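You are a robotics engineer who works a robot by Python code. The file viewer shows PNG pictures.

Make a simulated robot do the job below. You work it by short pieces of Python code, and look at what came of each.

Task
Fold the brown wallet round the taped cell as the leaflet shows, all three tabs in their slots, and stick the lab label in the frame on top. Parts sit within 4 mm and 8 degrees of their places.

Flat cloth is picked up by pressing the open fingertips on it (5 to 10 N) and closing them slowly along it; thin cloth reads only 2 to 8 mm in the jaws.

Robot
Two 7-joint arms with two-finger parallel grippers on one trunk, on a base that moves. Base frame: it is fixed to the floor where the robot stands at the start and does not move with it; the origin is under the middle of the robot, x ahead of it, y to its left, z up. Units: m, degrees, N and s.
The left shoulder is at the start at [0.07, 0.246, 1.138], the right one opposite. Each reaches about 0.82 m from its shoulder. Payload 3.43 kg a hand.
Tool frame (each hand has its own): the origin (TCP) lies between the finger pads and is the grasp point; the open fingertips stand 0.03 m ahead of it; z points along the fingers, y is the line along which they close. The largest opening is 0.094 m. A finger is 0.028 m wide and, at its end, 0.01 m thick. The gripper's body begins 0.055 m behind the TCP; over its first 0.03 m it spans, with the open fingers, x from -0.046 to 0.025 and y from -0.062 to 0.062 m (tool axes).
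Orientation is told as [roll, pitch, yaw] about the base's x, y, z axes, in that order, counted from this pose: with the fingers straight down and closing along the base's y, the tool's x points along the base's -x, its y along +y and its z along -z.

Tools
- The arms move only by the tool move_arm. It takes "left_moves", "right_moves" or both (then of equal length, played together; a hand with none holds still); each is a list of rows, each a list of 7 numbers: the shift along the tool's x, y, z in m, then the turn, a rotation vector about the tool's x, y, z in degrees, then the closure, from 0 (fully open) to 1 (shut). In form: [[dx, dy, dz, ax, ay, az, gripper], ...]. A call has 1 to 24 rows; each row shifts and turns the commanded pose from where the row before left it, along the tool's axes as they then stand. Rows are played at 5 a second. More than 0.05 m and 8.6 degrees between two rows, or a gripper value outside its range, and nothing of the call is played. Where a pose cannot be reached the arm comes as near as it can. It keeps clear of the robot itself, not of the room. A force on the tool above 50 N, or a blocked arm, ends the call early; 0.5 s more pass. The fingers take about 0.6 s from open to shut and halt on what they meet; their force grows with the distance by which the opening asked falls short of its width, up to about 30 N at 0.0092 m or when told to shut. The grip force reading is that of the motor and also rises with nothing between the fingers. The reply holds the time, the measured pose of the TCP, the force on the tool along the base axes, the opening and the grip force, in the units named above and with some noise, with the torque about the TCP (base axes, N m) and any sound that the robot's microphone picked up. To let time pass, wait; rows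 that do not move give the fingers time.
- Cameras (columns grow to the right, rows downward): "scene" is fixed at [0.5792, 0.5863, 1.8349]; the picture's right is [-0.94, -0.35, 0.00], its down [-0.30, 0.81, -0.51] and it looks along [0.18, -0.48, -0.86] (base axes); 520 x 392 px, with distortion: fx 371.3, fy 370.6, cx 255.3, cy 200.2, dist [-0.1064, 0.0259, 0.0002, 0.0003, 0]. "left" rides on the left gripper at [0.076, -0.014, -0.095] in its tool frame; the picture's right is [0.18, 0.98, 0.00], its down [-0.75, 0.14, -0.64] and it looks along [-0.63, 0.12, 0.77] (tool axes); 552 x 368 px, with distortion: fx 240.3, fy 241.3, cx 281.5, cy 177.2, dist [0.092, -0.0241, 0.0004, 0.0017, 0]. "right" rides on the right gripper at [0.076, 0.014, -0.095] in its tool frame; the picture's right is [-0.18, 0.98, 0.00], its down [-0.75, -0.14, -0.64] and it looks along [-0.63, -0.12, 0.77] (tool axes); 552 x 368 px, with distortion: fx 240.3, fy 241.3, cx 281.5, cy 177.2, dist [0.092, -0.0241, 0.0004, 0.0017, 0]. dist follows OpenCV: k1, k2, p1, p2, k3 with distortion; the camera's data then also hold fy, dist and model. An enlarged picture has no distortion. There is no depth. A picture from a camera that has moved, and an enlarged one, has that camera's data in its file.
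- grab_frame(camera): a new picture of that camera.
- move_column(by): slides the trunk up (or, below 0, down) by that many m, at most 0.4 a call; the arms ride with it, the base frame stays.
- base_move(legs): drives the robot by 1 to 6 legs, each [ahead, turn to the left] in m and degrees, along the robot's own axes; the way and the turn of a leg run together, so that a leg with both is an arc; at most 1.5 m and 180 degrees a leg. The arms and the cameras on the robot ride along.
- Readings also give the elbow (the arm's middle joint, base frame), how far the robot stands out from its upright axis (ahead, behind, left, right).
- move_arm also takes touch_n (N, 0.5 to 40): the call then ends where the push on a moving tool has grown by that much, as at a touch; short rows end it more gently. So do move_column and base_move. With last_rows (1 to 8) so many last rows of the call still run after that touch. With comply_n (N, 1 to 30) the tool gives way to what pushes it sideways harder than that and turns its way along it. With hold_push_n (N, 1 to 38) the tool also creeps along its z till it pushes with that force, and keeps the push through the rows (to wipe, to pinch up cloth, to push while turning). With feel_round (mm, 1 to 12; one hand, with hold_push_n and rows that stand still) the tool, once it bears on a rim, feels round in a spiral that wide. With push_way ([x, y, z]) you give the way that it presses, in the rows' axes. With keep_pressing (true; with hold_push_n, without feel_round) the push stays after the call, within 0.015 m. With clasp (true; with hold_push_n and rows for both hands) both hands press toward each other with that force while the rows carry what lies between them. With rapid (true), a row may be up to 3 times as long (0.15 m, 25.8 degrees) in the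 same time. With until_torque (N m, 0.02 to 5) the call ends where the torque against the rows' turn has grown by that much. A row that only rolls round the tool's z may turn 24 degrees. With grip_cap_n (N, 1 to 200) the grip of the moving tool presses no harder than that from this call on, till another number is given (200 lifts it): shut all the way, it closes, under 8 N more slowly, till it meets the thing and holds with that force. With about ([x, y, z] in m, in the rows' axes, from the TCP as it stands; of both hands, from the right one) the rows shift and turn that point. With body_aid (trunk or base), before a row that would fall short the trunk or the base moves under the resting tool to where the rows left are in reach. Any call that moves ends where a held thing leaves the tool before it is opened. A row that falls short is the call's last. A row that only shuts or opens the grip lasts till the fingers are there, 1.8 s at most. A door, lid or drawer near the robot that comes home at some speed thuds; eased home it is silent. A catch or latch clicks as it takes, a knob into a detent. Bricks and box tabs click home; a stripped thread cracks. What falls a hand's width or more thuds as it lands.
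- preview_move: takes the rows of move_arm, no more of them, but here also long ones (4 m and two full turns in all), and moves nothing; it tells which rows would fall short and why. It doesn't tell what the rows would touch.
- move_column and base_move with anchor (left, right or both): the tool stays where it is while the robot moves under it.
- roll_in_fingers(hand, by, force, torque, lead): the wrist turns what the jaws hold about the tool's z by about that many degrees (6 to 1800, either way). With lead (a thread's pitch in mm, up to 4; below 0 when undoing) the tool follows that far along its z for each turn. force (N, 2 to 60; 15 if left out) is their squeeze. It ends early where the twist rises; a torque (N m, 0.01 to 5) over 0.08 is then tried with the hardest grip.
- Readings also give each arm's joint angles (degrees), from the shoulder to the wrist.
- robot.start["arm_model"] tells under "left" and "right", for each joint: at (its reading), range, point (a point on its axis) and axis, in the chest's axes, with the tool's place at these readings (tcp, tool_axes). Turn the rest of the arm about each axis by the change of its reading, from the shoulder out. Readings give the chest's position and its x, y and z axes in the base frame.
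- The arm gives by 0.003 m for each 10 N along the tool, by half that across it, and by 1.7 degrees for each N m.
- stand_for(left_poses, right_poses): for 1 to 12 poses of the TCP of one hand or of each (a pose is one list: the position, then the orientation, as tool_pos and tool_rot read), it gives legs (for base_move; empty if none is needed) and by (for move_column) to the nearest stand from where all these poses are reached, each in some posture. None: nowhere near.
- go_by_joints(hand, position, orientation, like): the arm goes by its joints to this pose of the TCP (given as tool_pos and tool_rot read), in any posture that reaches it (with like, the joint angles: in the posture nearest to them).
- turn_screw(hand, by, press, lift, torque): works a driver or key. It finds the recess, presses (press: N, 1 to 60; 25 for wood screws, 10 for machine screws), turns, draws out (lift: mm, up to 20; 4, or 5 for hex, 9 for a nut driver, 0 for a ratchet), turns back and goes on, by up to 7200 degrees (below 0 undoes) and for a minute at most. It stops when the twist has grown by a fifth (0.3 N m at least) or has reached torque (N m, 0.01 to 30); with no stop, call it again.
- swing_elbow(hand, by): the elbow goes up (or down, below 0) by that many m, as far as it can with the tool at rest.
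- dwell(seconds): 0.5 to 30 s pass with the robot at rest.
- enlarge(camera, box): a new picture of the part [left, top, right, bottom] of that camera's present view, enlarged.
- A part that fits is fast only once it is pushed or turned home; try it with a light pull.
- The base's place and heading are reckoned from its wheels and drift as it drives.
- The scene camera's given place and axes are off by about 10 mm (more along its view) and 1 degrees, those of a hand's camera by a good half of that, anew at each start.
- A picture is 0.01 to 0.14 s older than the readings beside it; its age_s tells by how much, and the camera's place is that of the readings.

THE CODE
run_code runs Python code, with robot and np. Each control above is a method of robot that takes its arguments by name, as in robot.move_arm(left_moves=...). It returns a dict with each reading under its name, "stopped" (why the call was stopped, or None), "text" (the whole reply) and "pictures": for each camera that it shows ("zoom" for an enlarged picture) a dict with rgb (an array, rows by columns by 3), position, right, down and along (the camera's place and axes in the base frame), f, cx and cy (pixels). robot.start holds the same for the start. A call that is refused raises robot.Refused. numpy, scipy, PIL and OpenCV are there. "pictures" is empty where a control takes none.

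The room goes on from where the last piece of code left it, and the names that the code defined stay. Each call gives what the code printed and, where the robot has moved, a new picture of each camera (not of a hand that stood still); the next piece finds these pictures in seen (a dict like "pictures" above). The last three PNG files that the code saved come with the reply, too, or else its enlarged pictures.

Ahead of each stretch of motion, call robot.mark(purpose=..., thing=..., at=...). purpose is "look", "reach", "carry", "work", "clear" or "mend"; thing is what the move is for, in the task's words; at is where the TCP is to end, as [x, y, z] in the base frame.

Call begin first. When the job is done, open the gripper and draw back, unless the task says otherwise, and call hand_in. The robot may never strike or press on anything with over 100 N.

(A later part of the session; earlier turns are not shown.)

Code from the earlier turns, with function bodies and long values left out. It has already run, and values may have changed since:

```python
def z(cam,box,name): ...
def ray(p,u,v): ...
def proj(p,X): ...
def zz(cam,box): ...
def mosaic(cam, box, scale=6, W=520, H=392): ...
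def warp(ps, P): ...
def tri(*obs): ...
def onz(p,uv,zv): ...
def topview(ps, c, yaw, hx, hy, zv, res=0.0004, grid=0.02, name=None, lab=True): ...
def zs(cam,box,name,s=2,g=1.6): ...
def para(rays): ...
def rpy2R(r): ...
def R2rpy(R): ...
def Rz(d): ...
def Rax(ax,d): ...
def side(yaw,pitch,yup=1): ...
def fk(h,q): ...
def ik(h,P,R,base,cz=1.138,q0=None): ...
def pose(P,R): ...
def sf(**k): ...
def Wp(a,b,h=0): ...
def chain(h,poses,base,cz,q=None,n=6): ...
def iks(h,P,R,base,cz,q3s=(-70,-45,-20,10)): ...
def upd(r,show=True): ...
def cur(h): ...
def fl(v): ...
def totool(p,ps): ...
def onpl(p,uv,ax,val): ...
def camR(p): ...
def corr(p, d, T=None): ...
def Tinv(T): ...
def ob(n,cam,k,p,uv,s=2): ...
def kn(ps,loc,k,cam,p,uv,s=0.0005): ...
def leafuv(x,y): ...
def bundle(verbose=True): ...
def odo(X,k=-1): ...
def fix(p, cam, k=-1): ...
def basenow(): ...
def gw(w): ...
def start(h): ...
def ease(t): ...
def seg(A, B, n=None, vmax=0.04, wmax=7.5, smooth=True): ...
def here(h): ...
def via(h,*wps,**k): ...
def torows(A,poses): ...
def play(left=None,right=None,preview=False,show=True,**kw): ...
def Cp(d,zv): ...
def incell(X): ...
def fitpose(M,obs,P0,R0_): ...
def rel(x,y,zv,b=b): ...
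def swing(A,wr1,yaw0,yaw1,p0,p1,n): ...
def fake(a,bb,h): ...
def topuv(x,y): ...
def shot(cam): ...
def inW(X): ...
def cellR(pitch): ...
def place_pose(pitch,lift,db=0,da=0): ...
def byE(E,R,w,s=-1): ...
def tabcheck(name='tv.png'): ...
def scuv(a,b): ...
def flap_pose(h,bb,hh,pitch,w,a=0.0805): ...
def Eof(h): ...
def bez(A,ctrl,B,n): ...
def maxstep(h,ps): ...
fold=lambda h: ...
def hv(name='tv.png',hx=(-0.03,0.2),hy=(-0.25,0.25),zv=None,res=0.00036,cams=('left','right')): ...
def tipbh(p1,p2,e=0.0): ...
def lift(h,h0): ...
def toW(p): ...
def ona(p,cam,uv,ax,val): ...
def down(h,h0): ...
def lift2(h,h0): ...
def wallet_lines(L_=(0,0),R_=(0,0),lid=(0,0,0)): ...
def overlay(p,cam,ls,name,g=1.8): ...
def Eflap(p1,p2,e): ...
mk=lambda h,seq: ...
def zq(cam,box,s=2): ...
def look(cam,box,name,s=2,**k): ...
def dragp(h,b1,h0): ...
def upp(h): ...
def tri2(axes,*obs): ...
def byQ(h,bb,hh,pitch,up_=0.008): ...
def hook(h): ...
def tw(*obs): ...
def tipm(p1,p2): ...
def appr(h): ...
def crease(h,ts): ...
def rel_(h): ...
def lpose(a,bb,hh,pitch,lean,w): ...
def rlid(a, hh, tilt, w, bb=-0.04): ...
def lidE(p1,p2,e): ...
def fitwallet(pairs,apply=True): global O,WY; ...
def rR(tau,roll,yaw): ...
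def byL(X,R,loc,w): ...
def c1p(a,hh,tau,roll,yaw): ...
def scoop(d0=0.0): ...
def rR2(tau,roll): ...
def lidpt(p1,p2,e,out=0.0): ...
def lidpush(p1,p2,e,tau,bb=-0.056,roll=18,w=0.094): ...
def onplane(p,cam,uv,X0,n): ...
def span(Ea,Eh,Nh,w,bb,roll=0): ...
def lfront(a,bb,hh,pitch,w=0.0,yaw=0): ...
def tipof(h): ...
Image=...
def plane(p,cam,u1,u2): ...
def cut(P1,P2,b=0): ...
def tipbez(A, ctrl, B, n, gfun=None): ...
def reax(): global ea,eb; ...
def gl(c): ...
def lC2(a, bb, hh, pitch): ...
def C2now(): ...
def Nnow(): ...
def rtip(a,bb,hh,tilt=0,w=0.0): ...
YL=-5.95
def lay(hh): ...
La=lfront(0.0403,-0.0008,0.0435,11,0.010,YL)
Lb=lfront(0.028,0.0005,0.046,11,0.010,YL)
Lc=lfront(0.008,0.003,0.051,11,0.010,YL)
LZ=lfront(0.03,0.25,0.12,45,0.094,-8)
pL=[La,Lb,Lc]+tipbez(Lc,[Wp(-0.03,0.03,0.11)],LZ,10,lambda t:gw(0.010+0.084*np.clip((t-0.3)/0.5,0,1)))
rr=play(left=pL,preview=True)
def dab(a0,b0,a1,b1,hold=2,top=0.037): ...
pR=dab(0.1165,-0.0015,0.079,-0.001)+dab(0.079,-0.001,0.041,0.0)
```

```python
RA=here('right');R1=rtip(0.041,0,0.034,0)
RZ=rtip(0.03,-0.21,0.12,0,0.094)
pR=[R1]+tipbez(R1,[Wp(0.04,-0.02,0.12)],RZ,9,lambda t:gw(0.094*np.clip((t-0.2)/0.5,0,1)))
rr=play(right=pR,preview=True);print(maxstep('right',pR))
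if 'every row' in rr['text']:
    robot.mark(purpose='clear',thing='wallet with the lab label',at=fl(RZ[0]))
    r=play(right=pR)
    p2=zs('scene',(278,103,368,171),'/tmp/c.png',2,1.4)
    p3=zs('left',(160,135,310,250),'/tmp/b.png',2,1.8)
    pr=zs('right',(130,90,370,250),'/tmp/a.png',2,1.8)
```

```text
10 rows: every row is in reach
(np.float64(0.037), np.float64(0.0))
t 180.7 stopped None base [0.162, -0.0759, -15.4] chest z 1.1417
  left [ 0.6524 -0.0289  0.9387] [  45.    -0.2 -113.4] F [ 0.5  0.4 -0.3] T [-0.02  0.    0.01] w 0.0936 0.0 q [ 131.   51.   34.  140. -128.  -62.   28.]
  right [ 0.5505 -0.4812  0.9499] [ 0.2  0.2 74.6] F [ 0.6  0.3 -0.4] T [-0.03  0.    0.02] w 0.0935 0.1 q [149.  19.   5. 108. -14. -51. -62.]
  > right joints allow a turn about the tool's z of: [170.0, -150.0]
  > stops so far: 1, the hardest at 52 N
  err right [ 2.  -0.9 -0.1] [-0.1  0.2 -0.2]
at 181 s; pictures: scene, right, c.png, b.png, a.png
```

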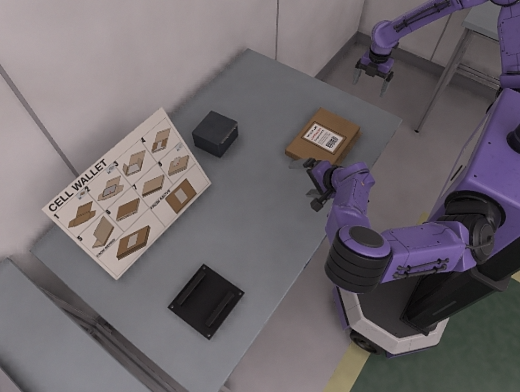

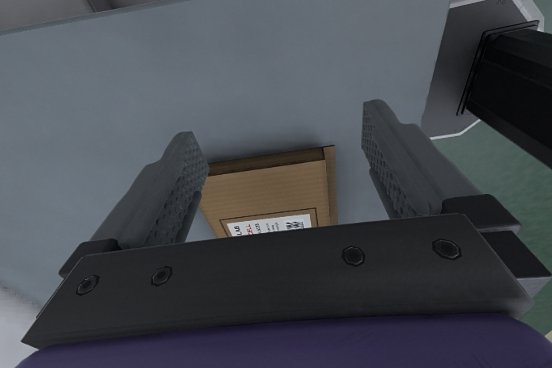

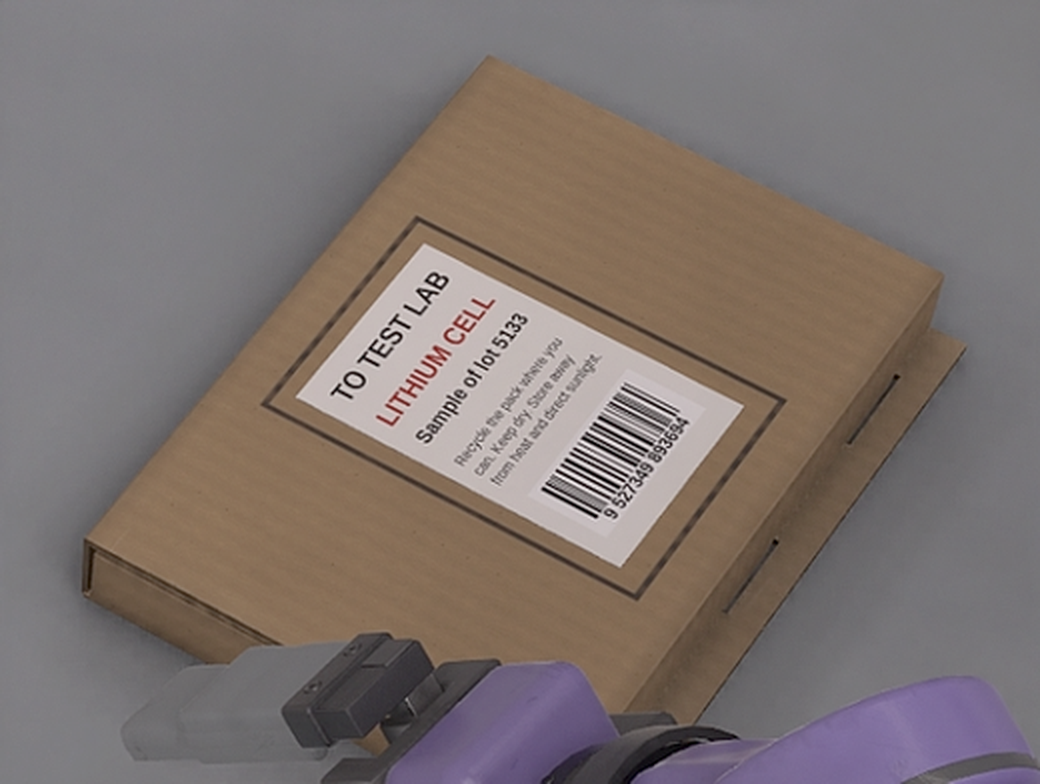

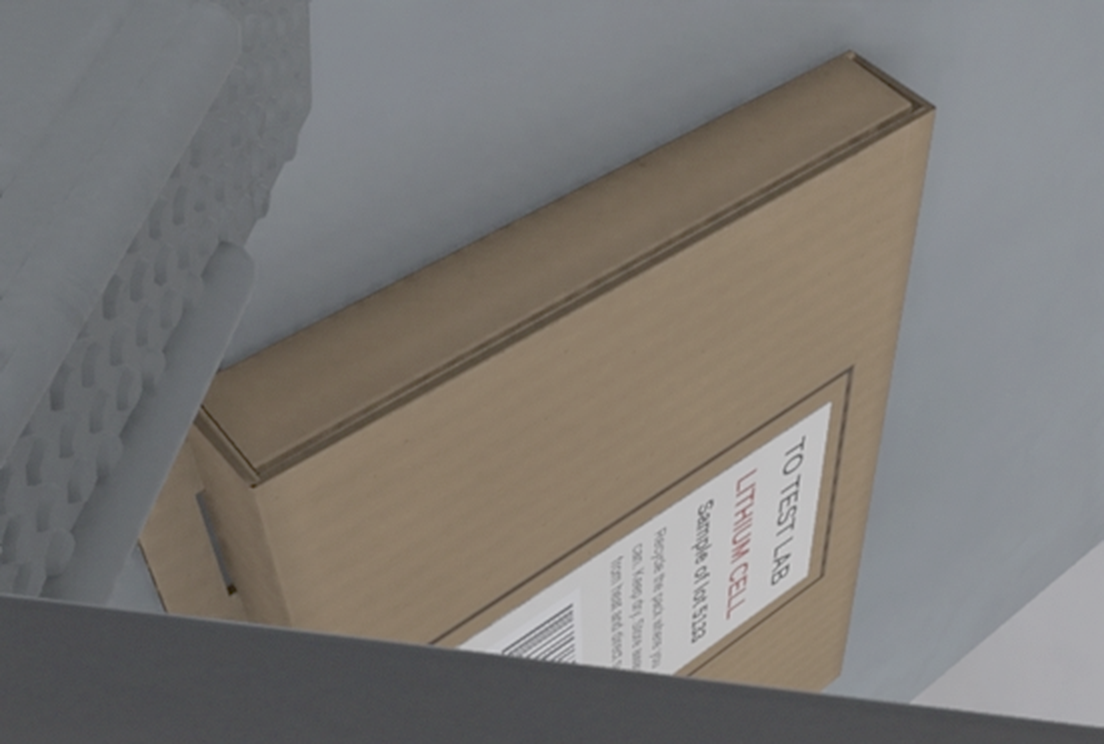

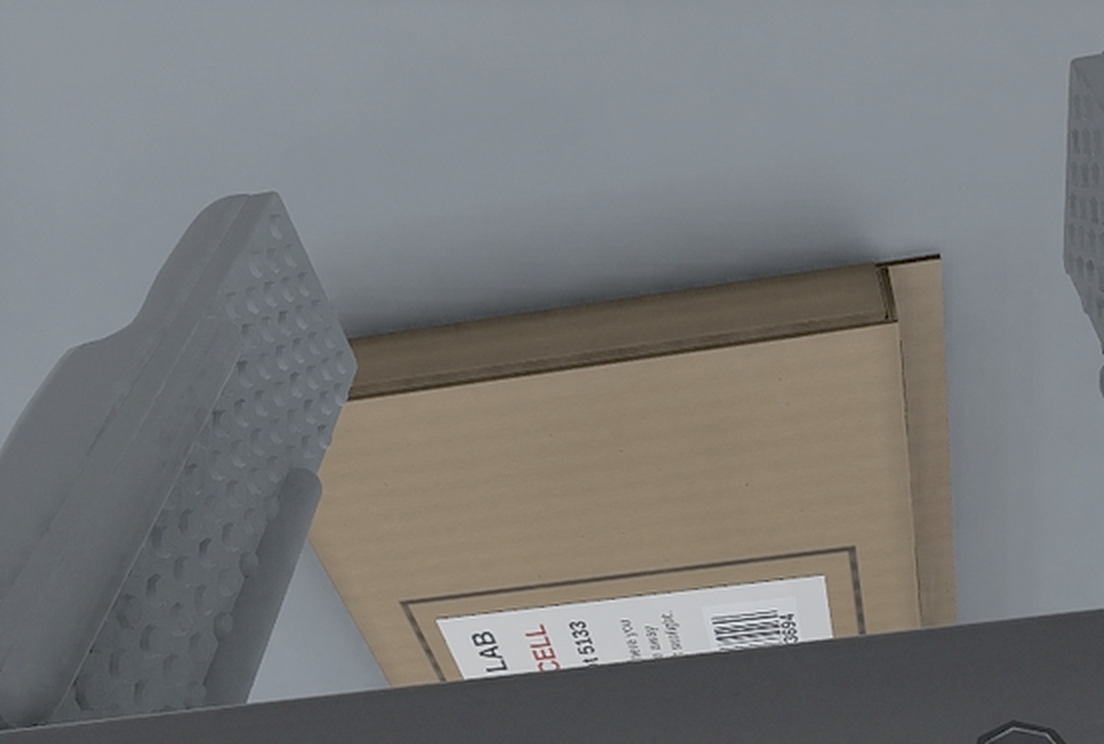

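```python
F_=np.array([ona(p2,'scene',u,2,0.0268) for u in [(417,218),(263,405),(638,598),(785,399)]]);L_=np.array([ona(p2,'scene',u,2,0.0272) for u in [(423,243),(295,398),(621,567),(744,405)]])
print(F_.round(1),L_.round(1),(L_.mean(0)-F_.mean(0)).round(2))
ang=lambda X:np.degrees(np.arctan2(*((X[0]+X[1]-X[2]-X[3])[[1,0]])));print(ang(F_),ang(L_))
pa=zs('right',(305,135,350,170),'/tmp/a.png',2,2.4)
pb=zs('left',(170,180,215,215),'/tmp/b.png',2,2.4)
pc=zs('left',(265,135,305,165),'/tmp/c.png',2,2.4)
```

```text
[[145.2 -48.7  26.8]
 [146.1  43.6  26.8]
 [ 15.5  44.7  26.8]
 [ 14.9 -47.7  26.8]] [[138.2 -40.4  27.2]
 [139.2  36.   27.2]
 [ 25.2  37.6  27.2]
 [ 24.1 -38.2  27.2]] [1.26 0.79 0.4 ]
-0.4639606208634175 -0.9269900314143719
at 181 s; pictures: a.png, b.png, c.png
```

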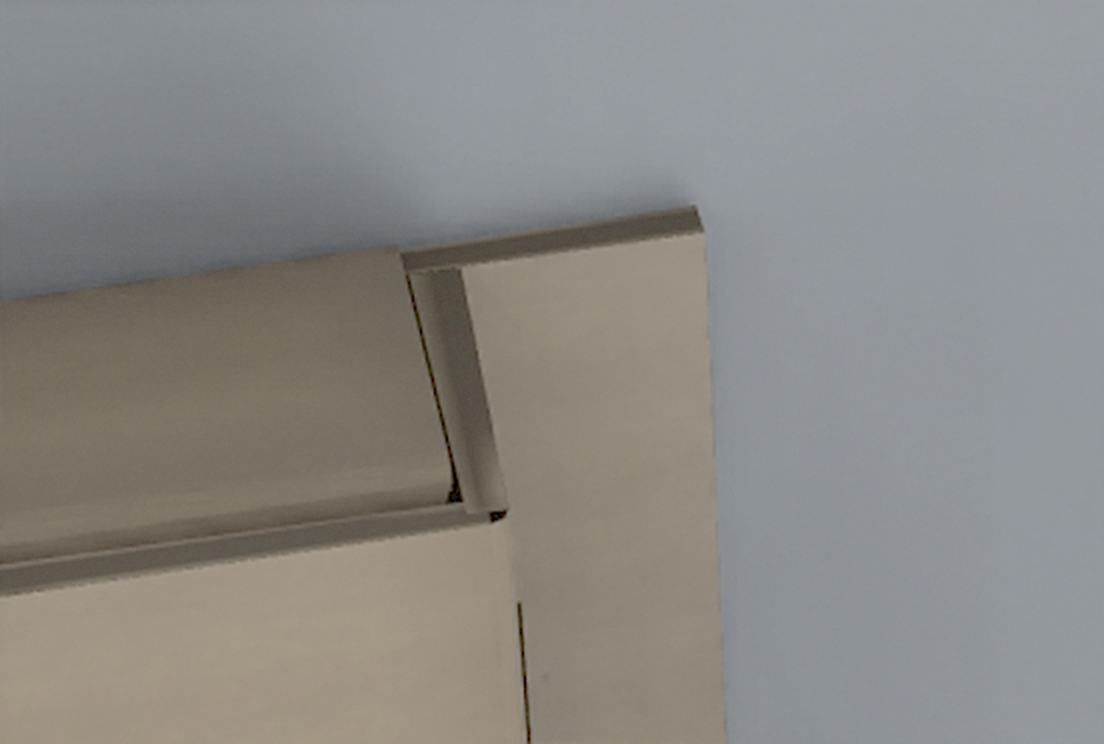

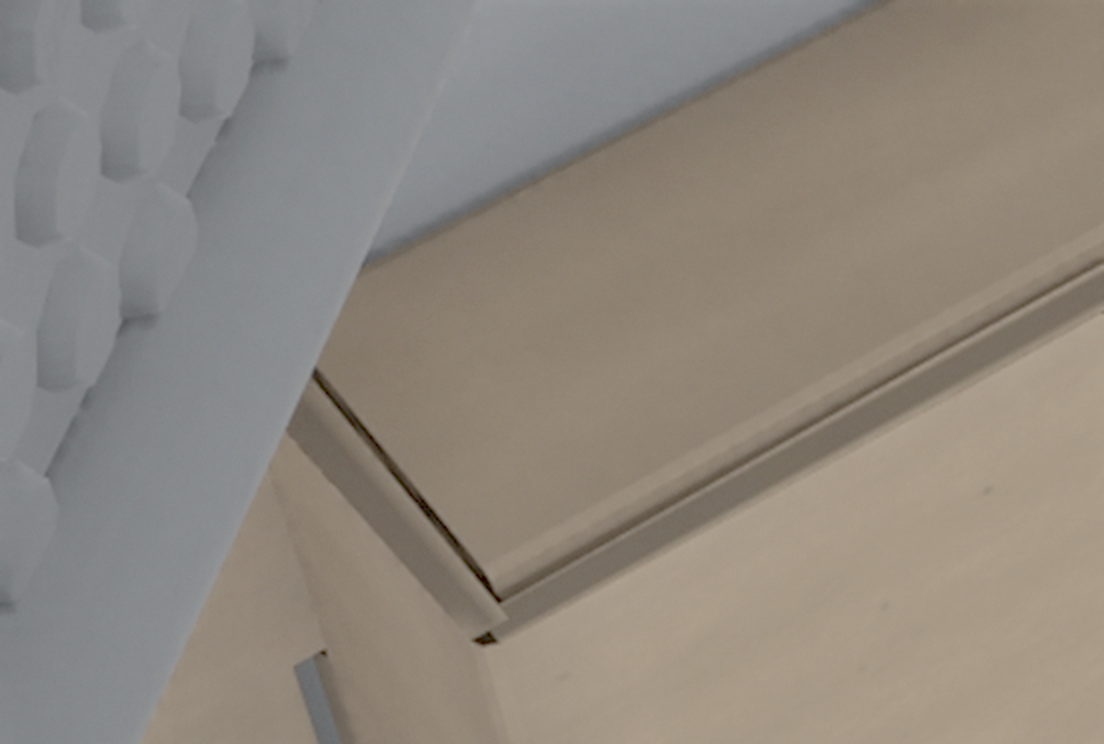

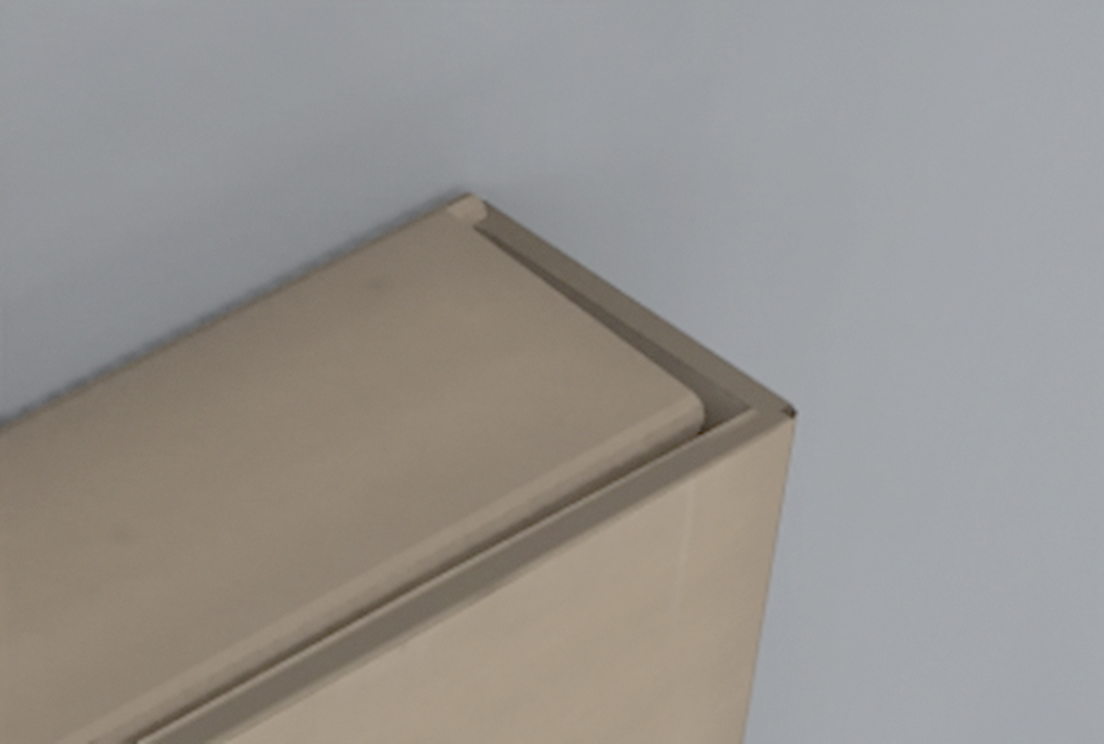

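```python
r=robot.dwell(seconds=2);upd(r)
p2=zs('scene',(278,103,368,171),'/tmp/c.png',2,1.4)
p3=zs('left',(160,135,310,250),'/tmp/b.png',2,1.8)
Image.fromarray(np.hstack([robot.start['pictures']['scene']['rgb'],robot.grab_frame(camera='scene')['pictures']['scene']['rgb']])).resize((1560,588),Image.LANCZOS).save('/tmp/a.png')
```

```text
t 182.7 stopped None base [0.162, -0.0759, -15.4] chest z 1.1417
  left [ 0.6524 -0.0289  0.9387] [  45.    -0.2 -113.4] F [-1.   0.7 -0.1] T [ 0.    0.04 -0.01] w 0.0936 0.1 q [ 131.   51.   34.  140. -128.  -62.   28.]
  right [ 0.5508 -0.4811  0.9498] [ 0.1  0.2 74.6] F [ 0.4 -0.1  0.6] T [ 0.    0.   -0.02] w 0.0935 0.0 q [149.  19.   5. 108. -14. -51. -62.]
  > stops so far: 1, the hardest at 52 N
at 183 s; pictures: scene, c.png, b.png, a.png
```

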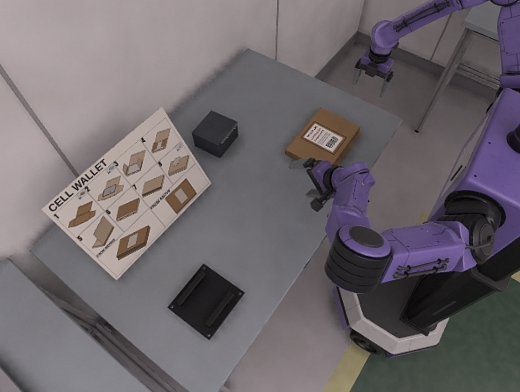

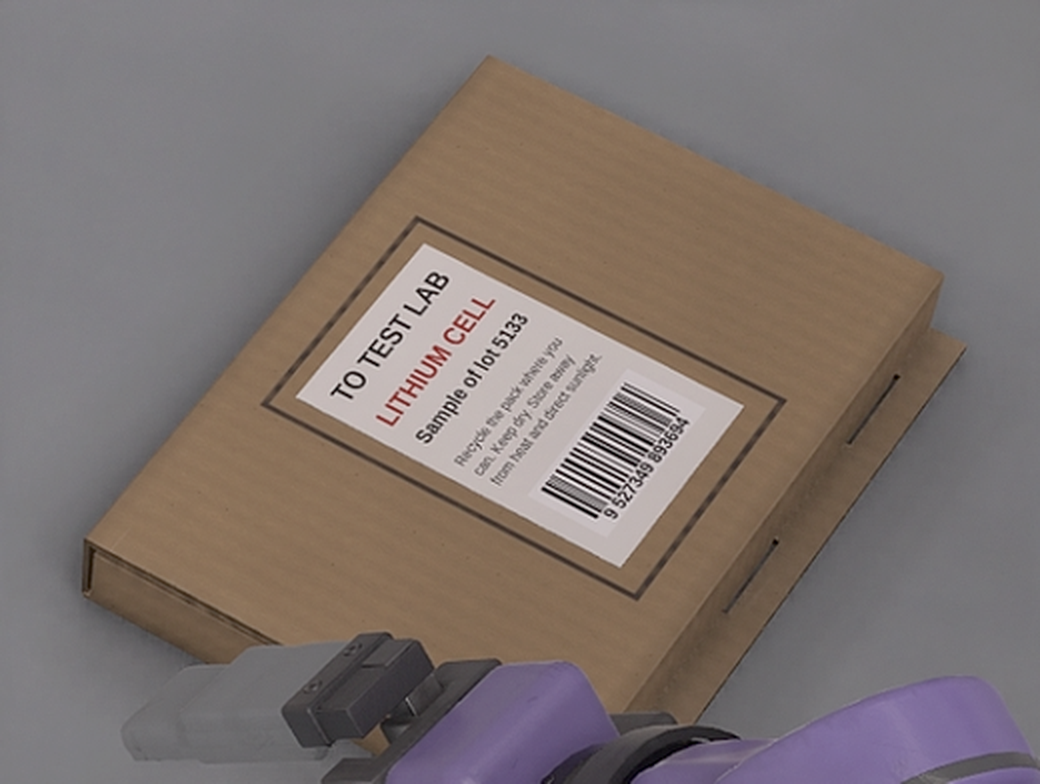

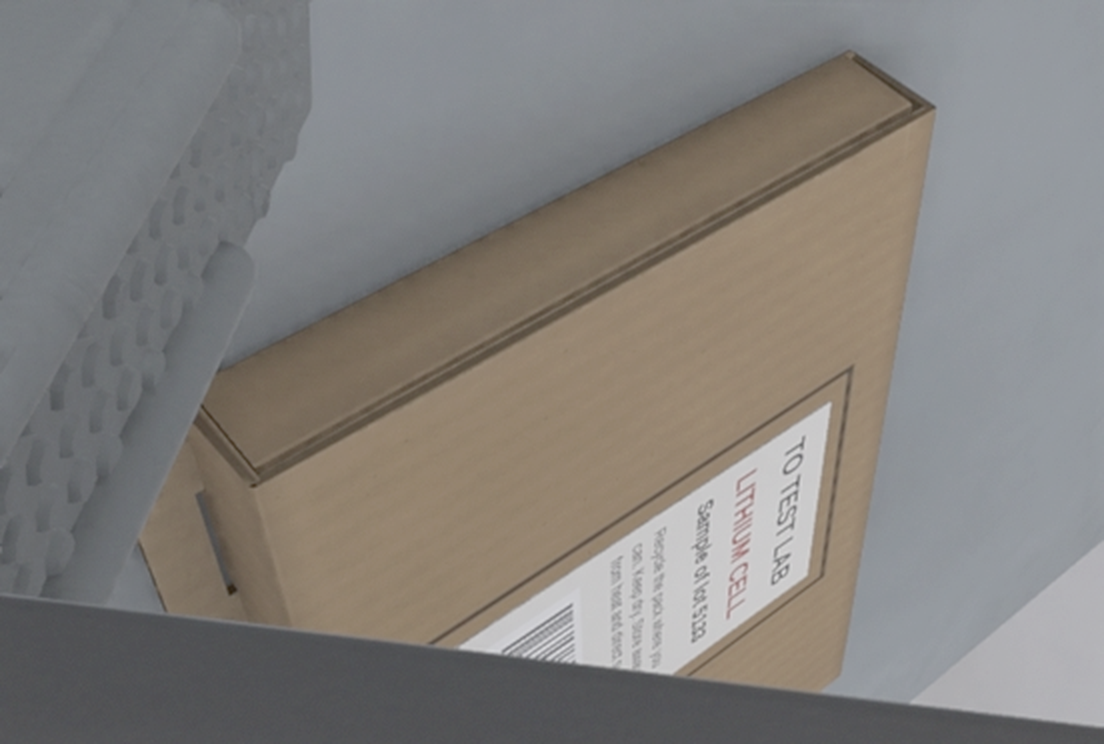

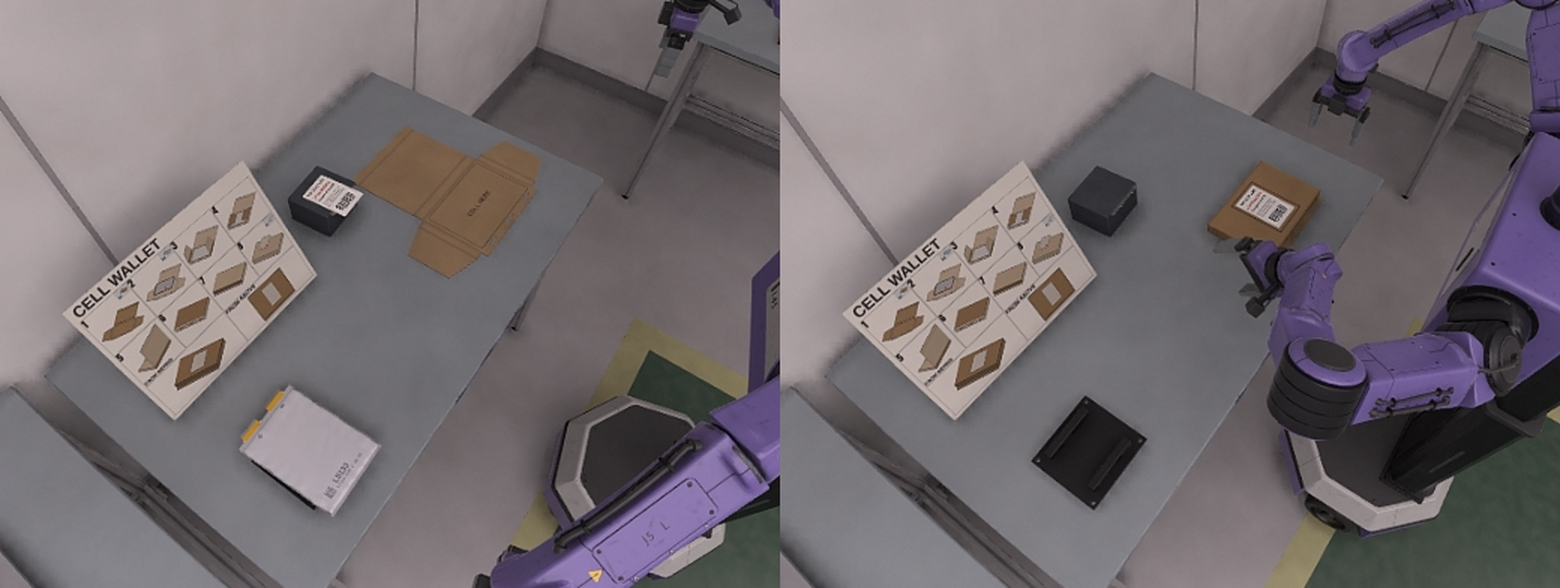

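Request:
hand_in()

```text
Handed in.
```

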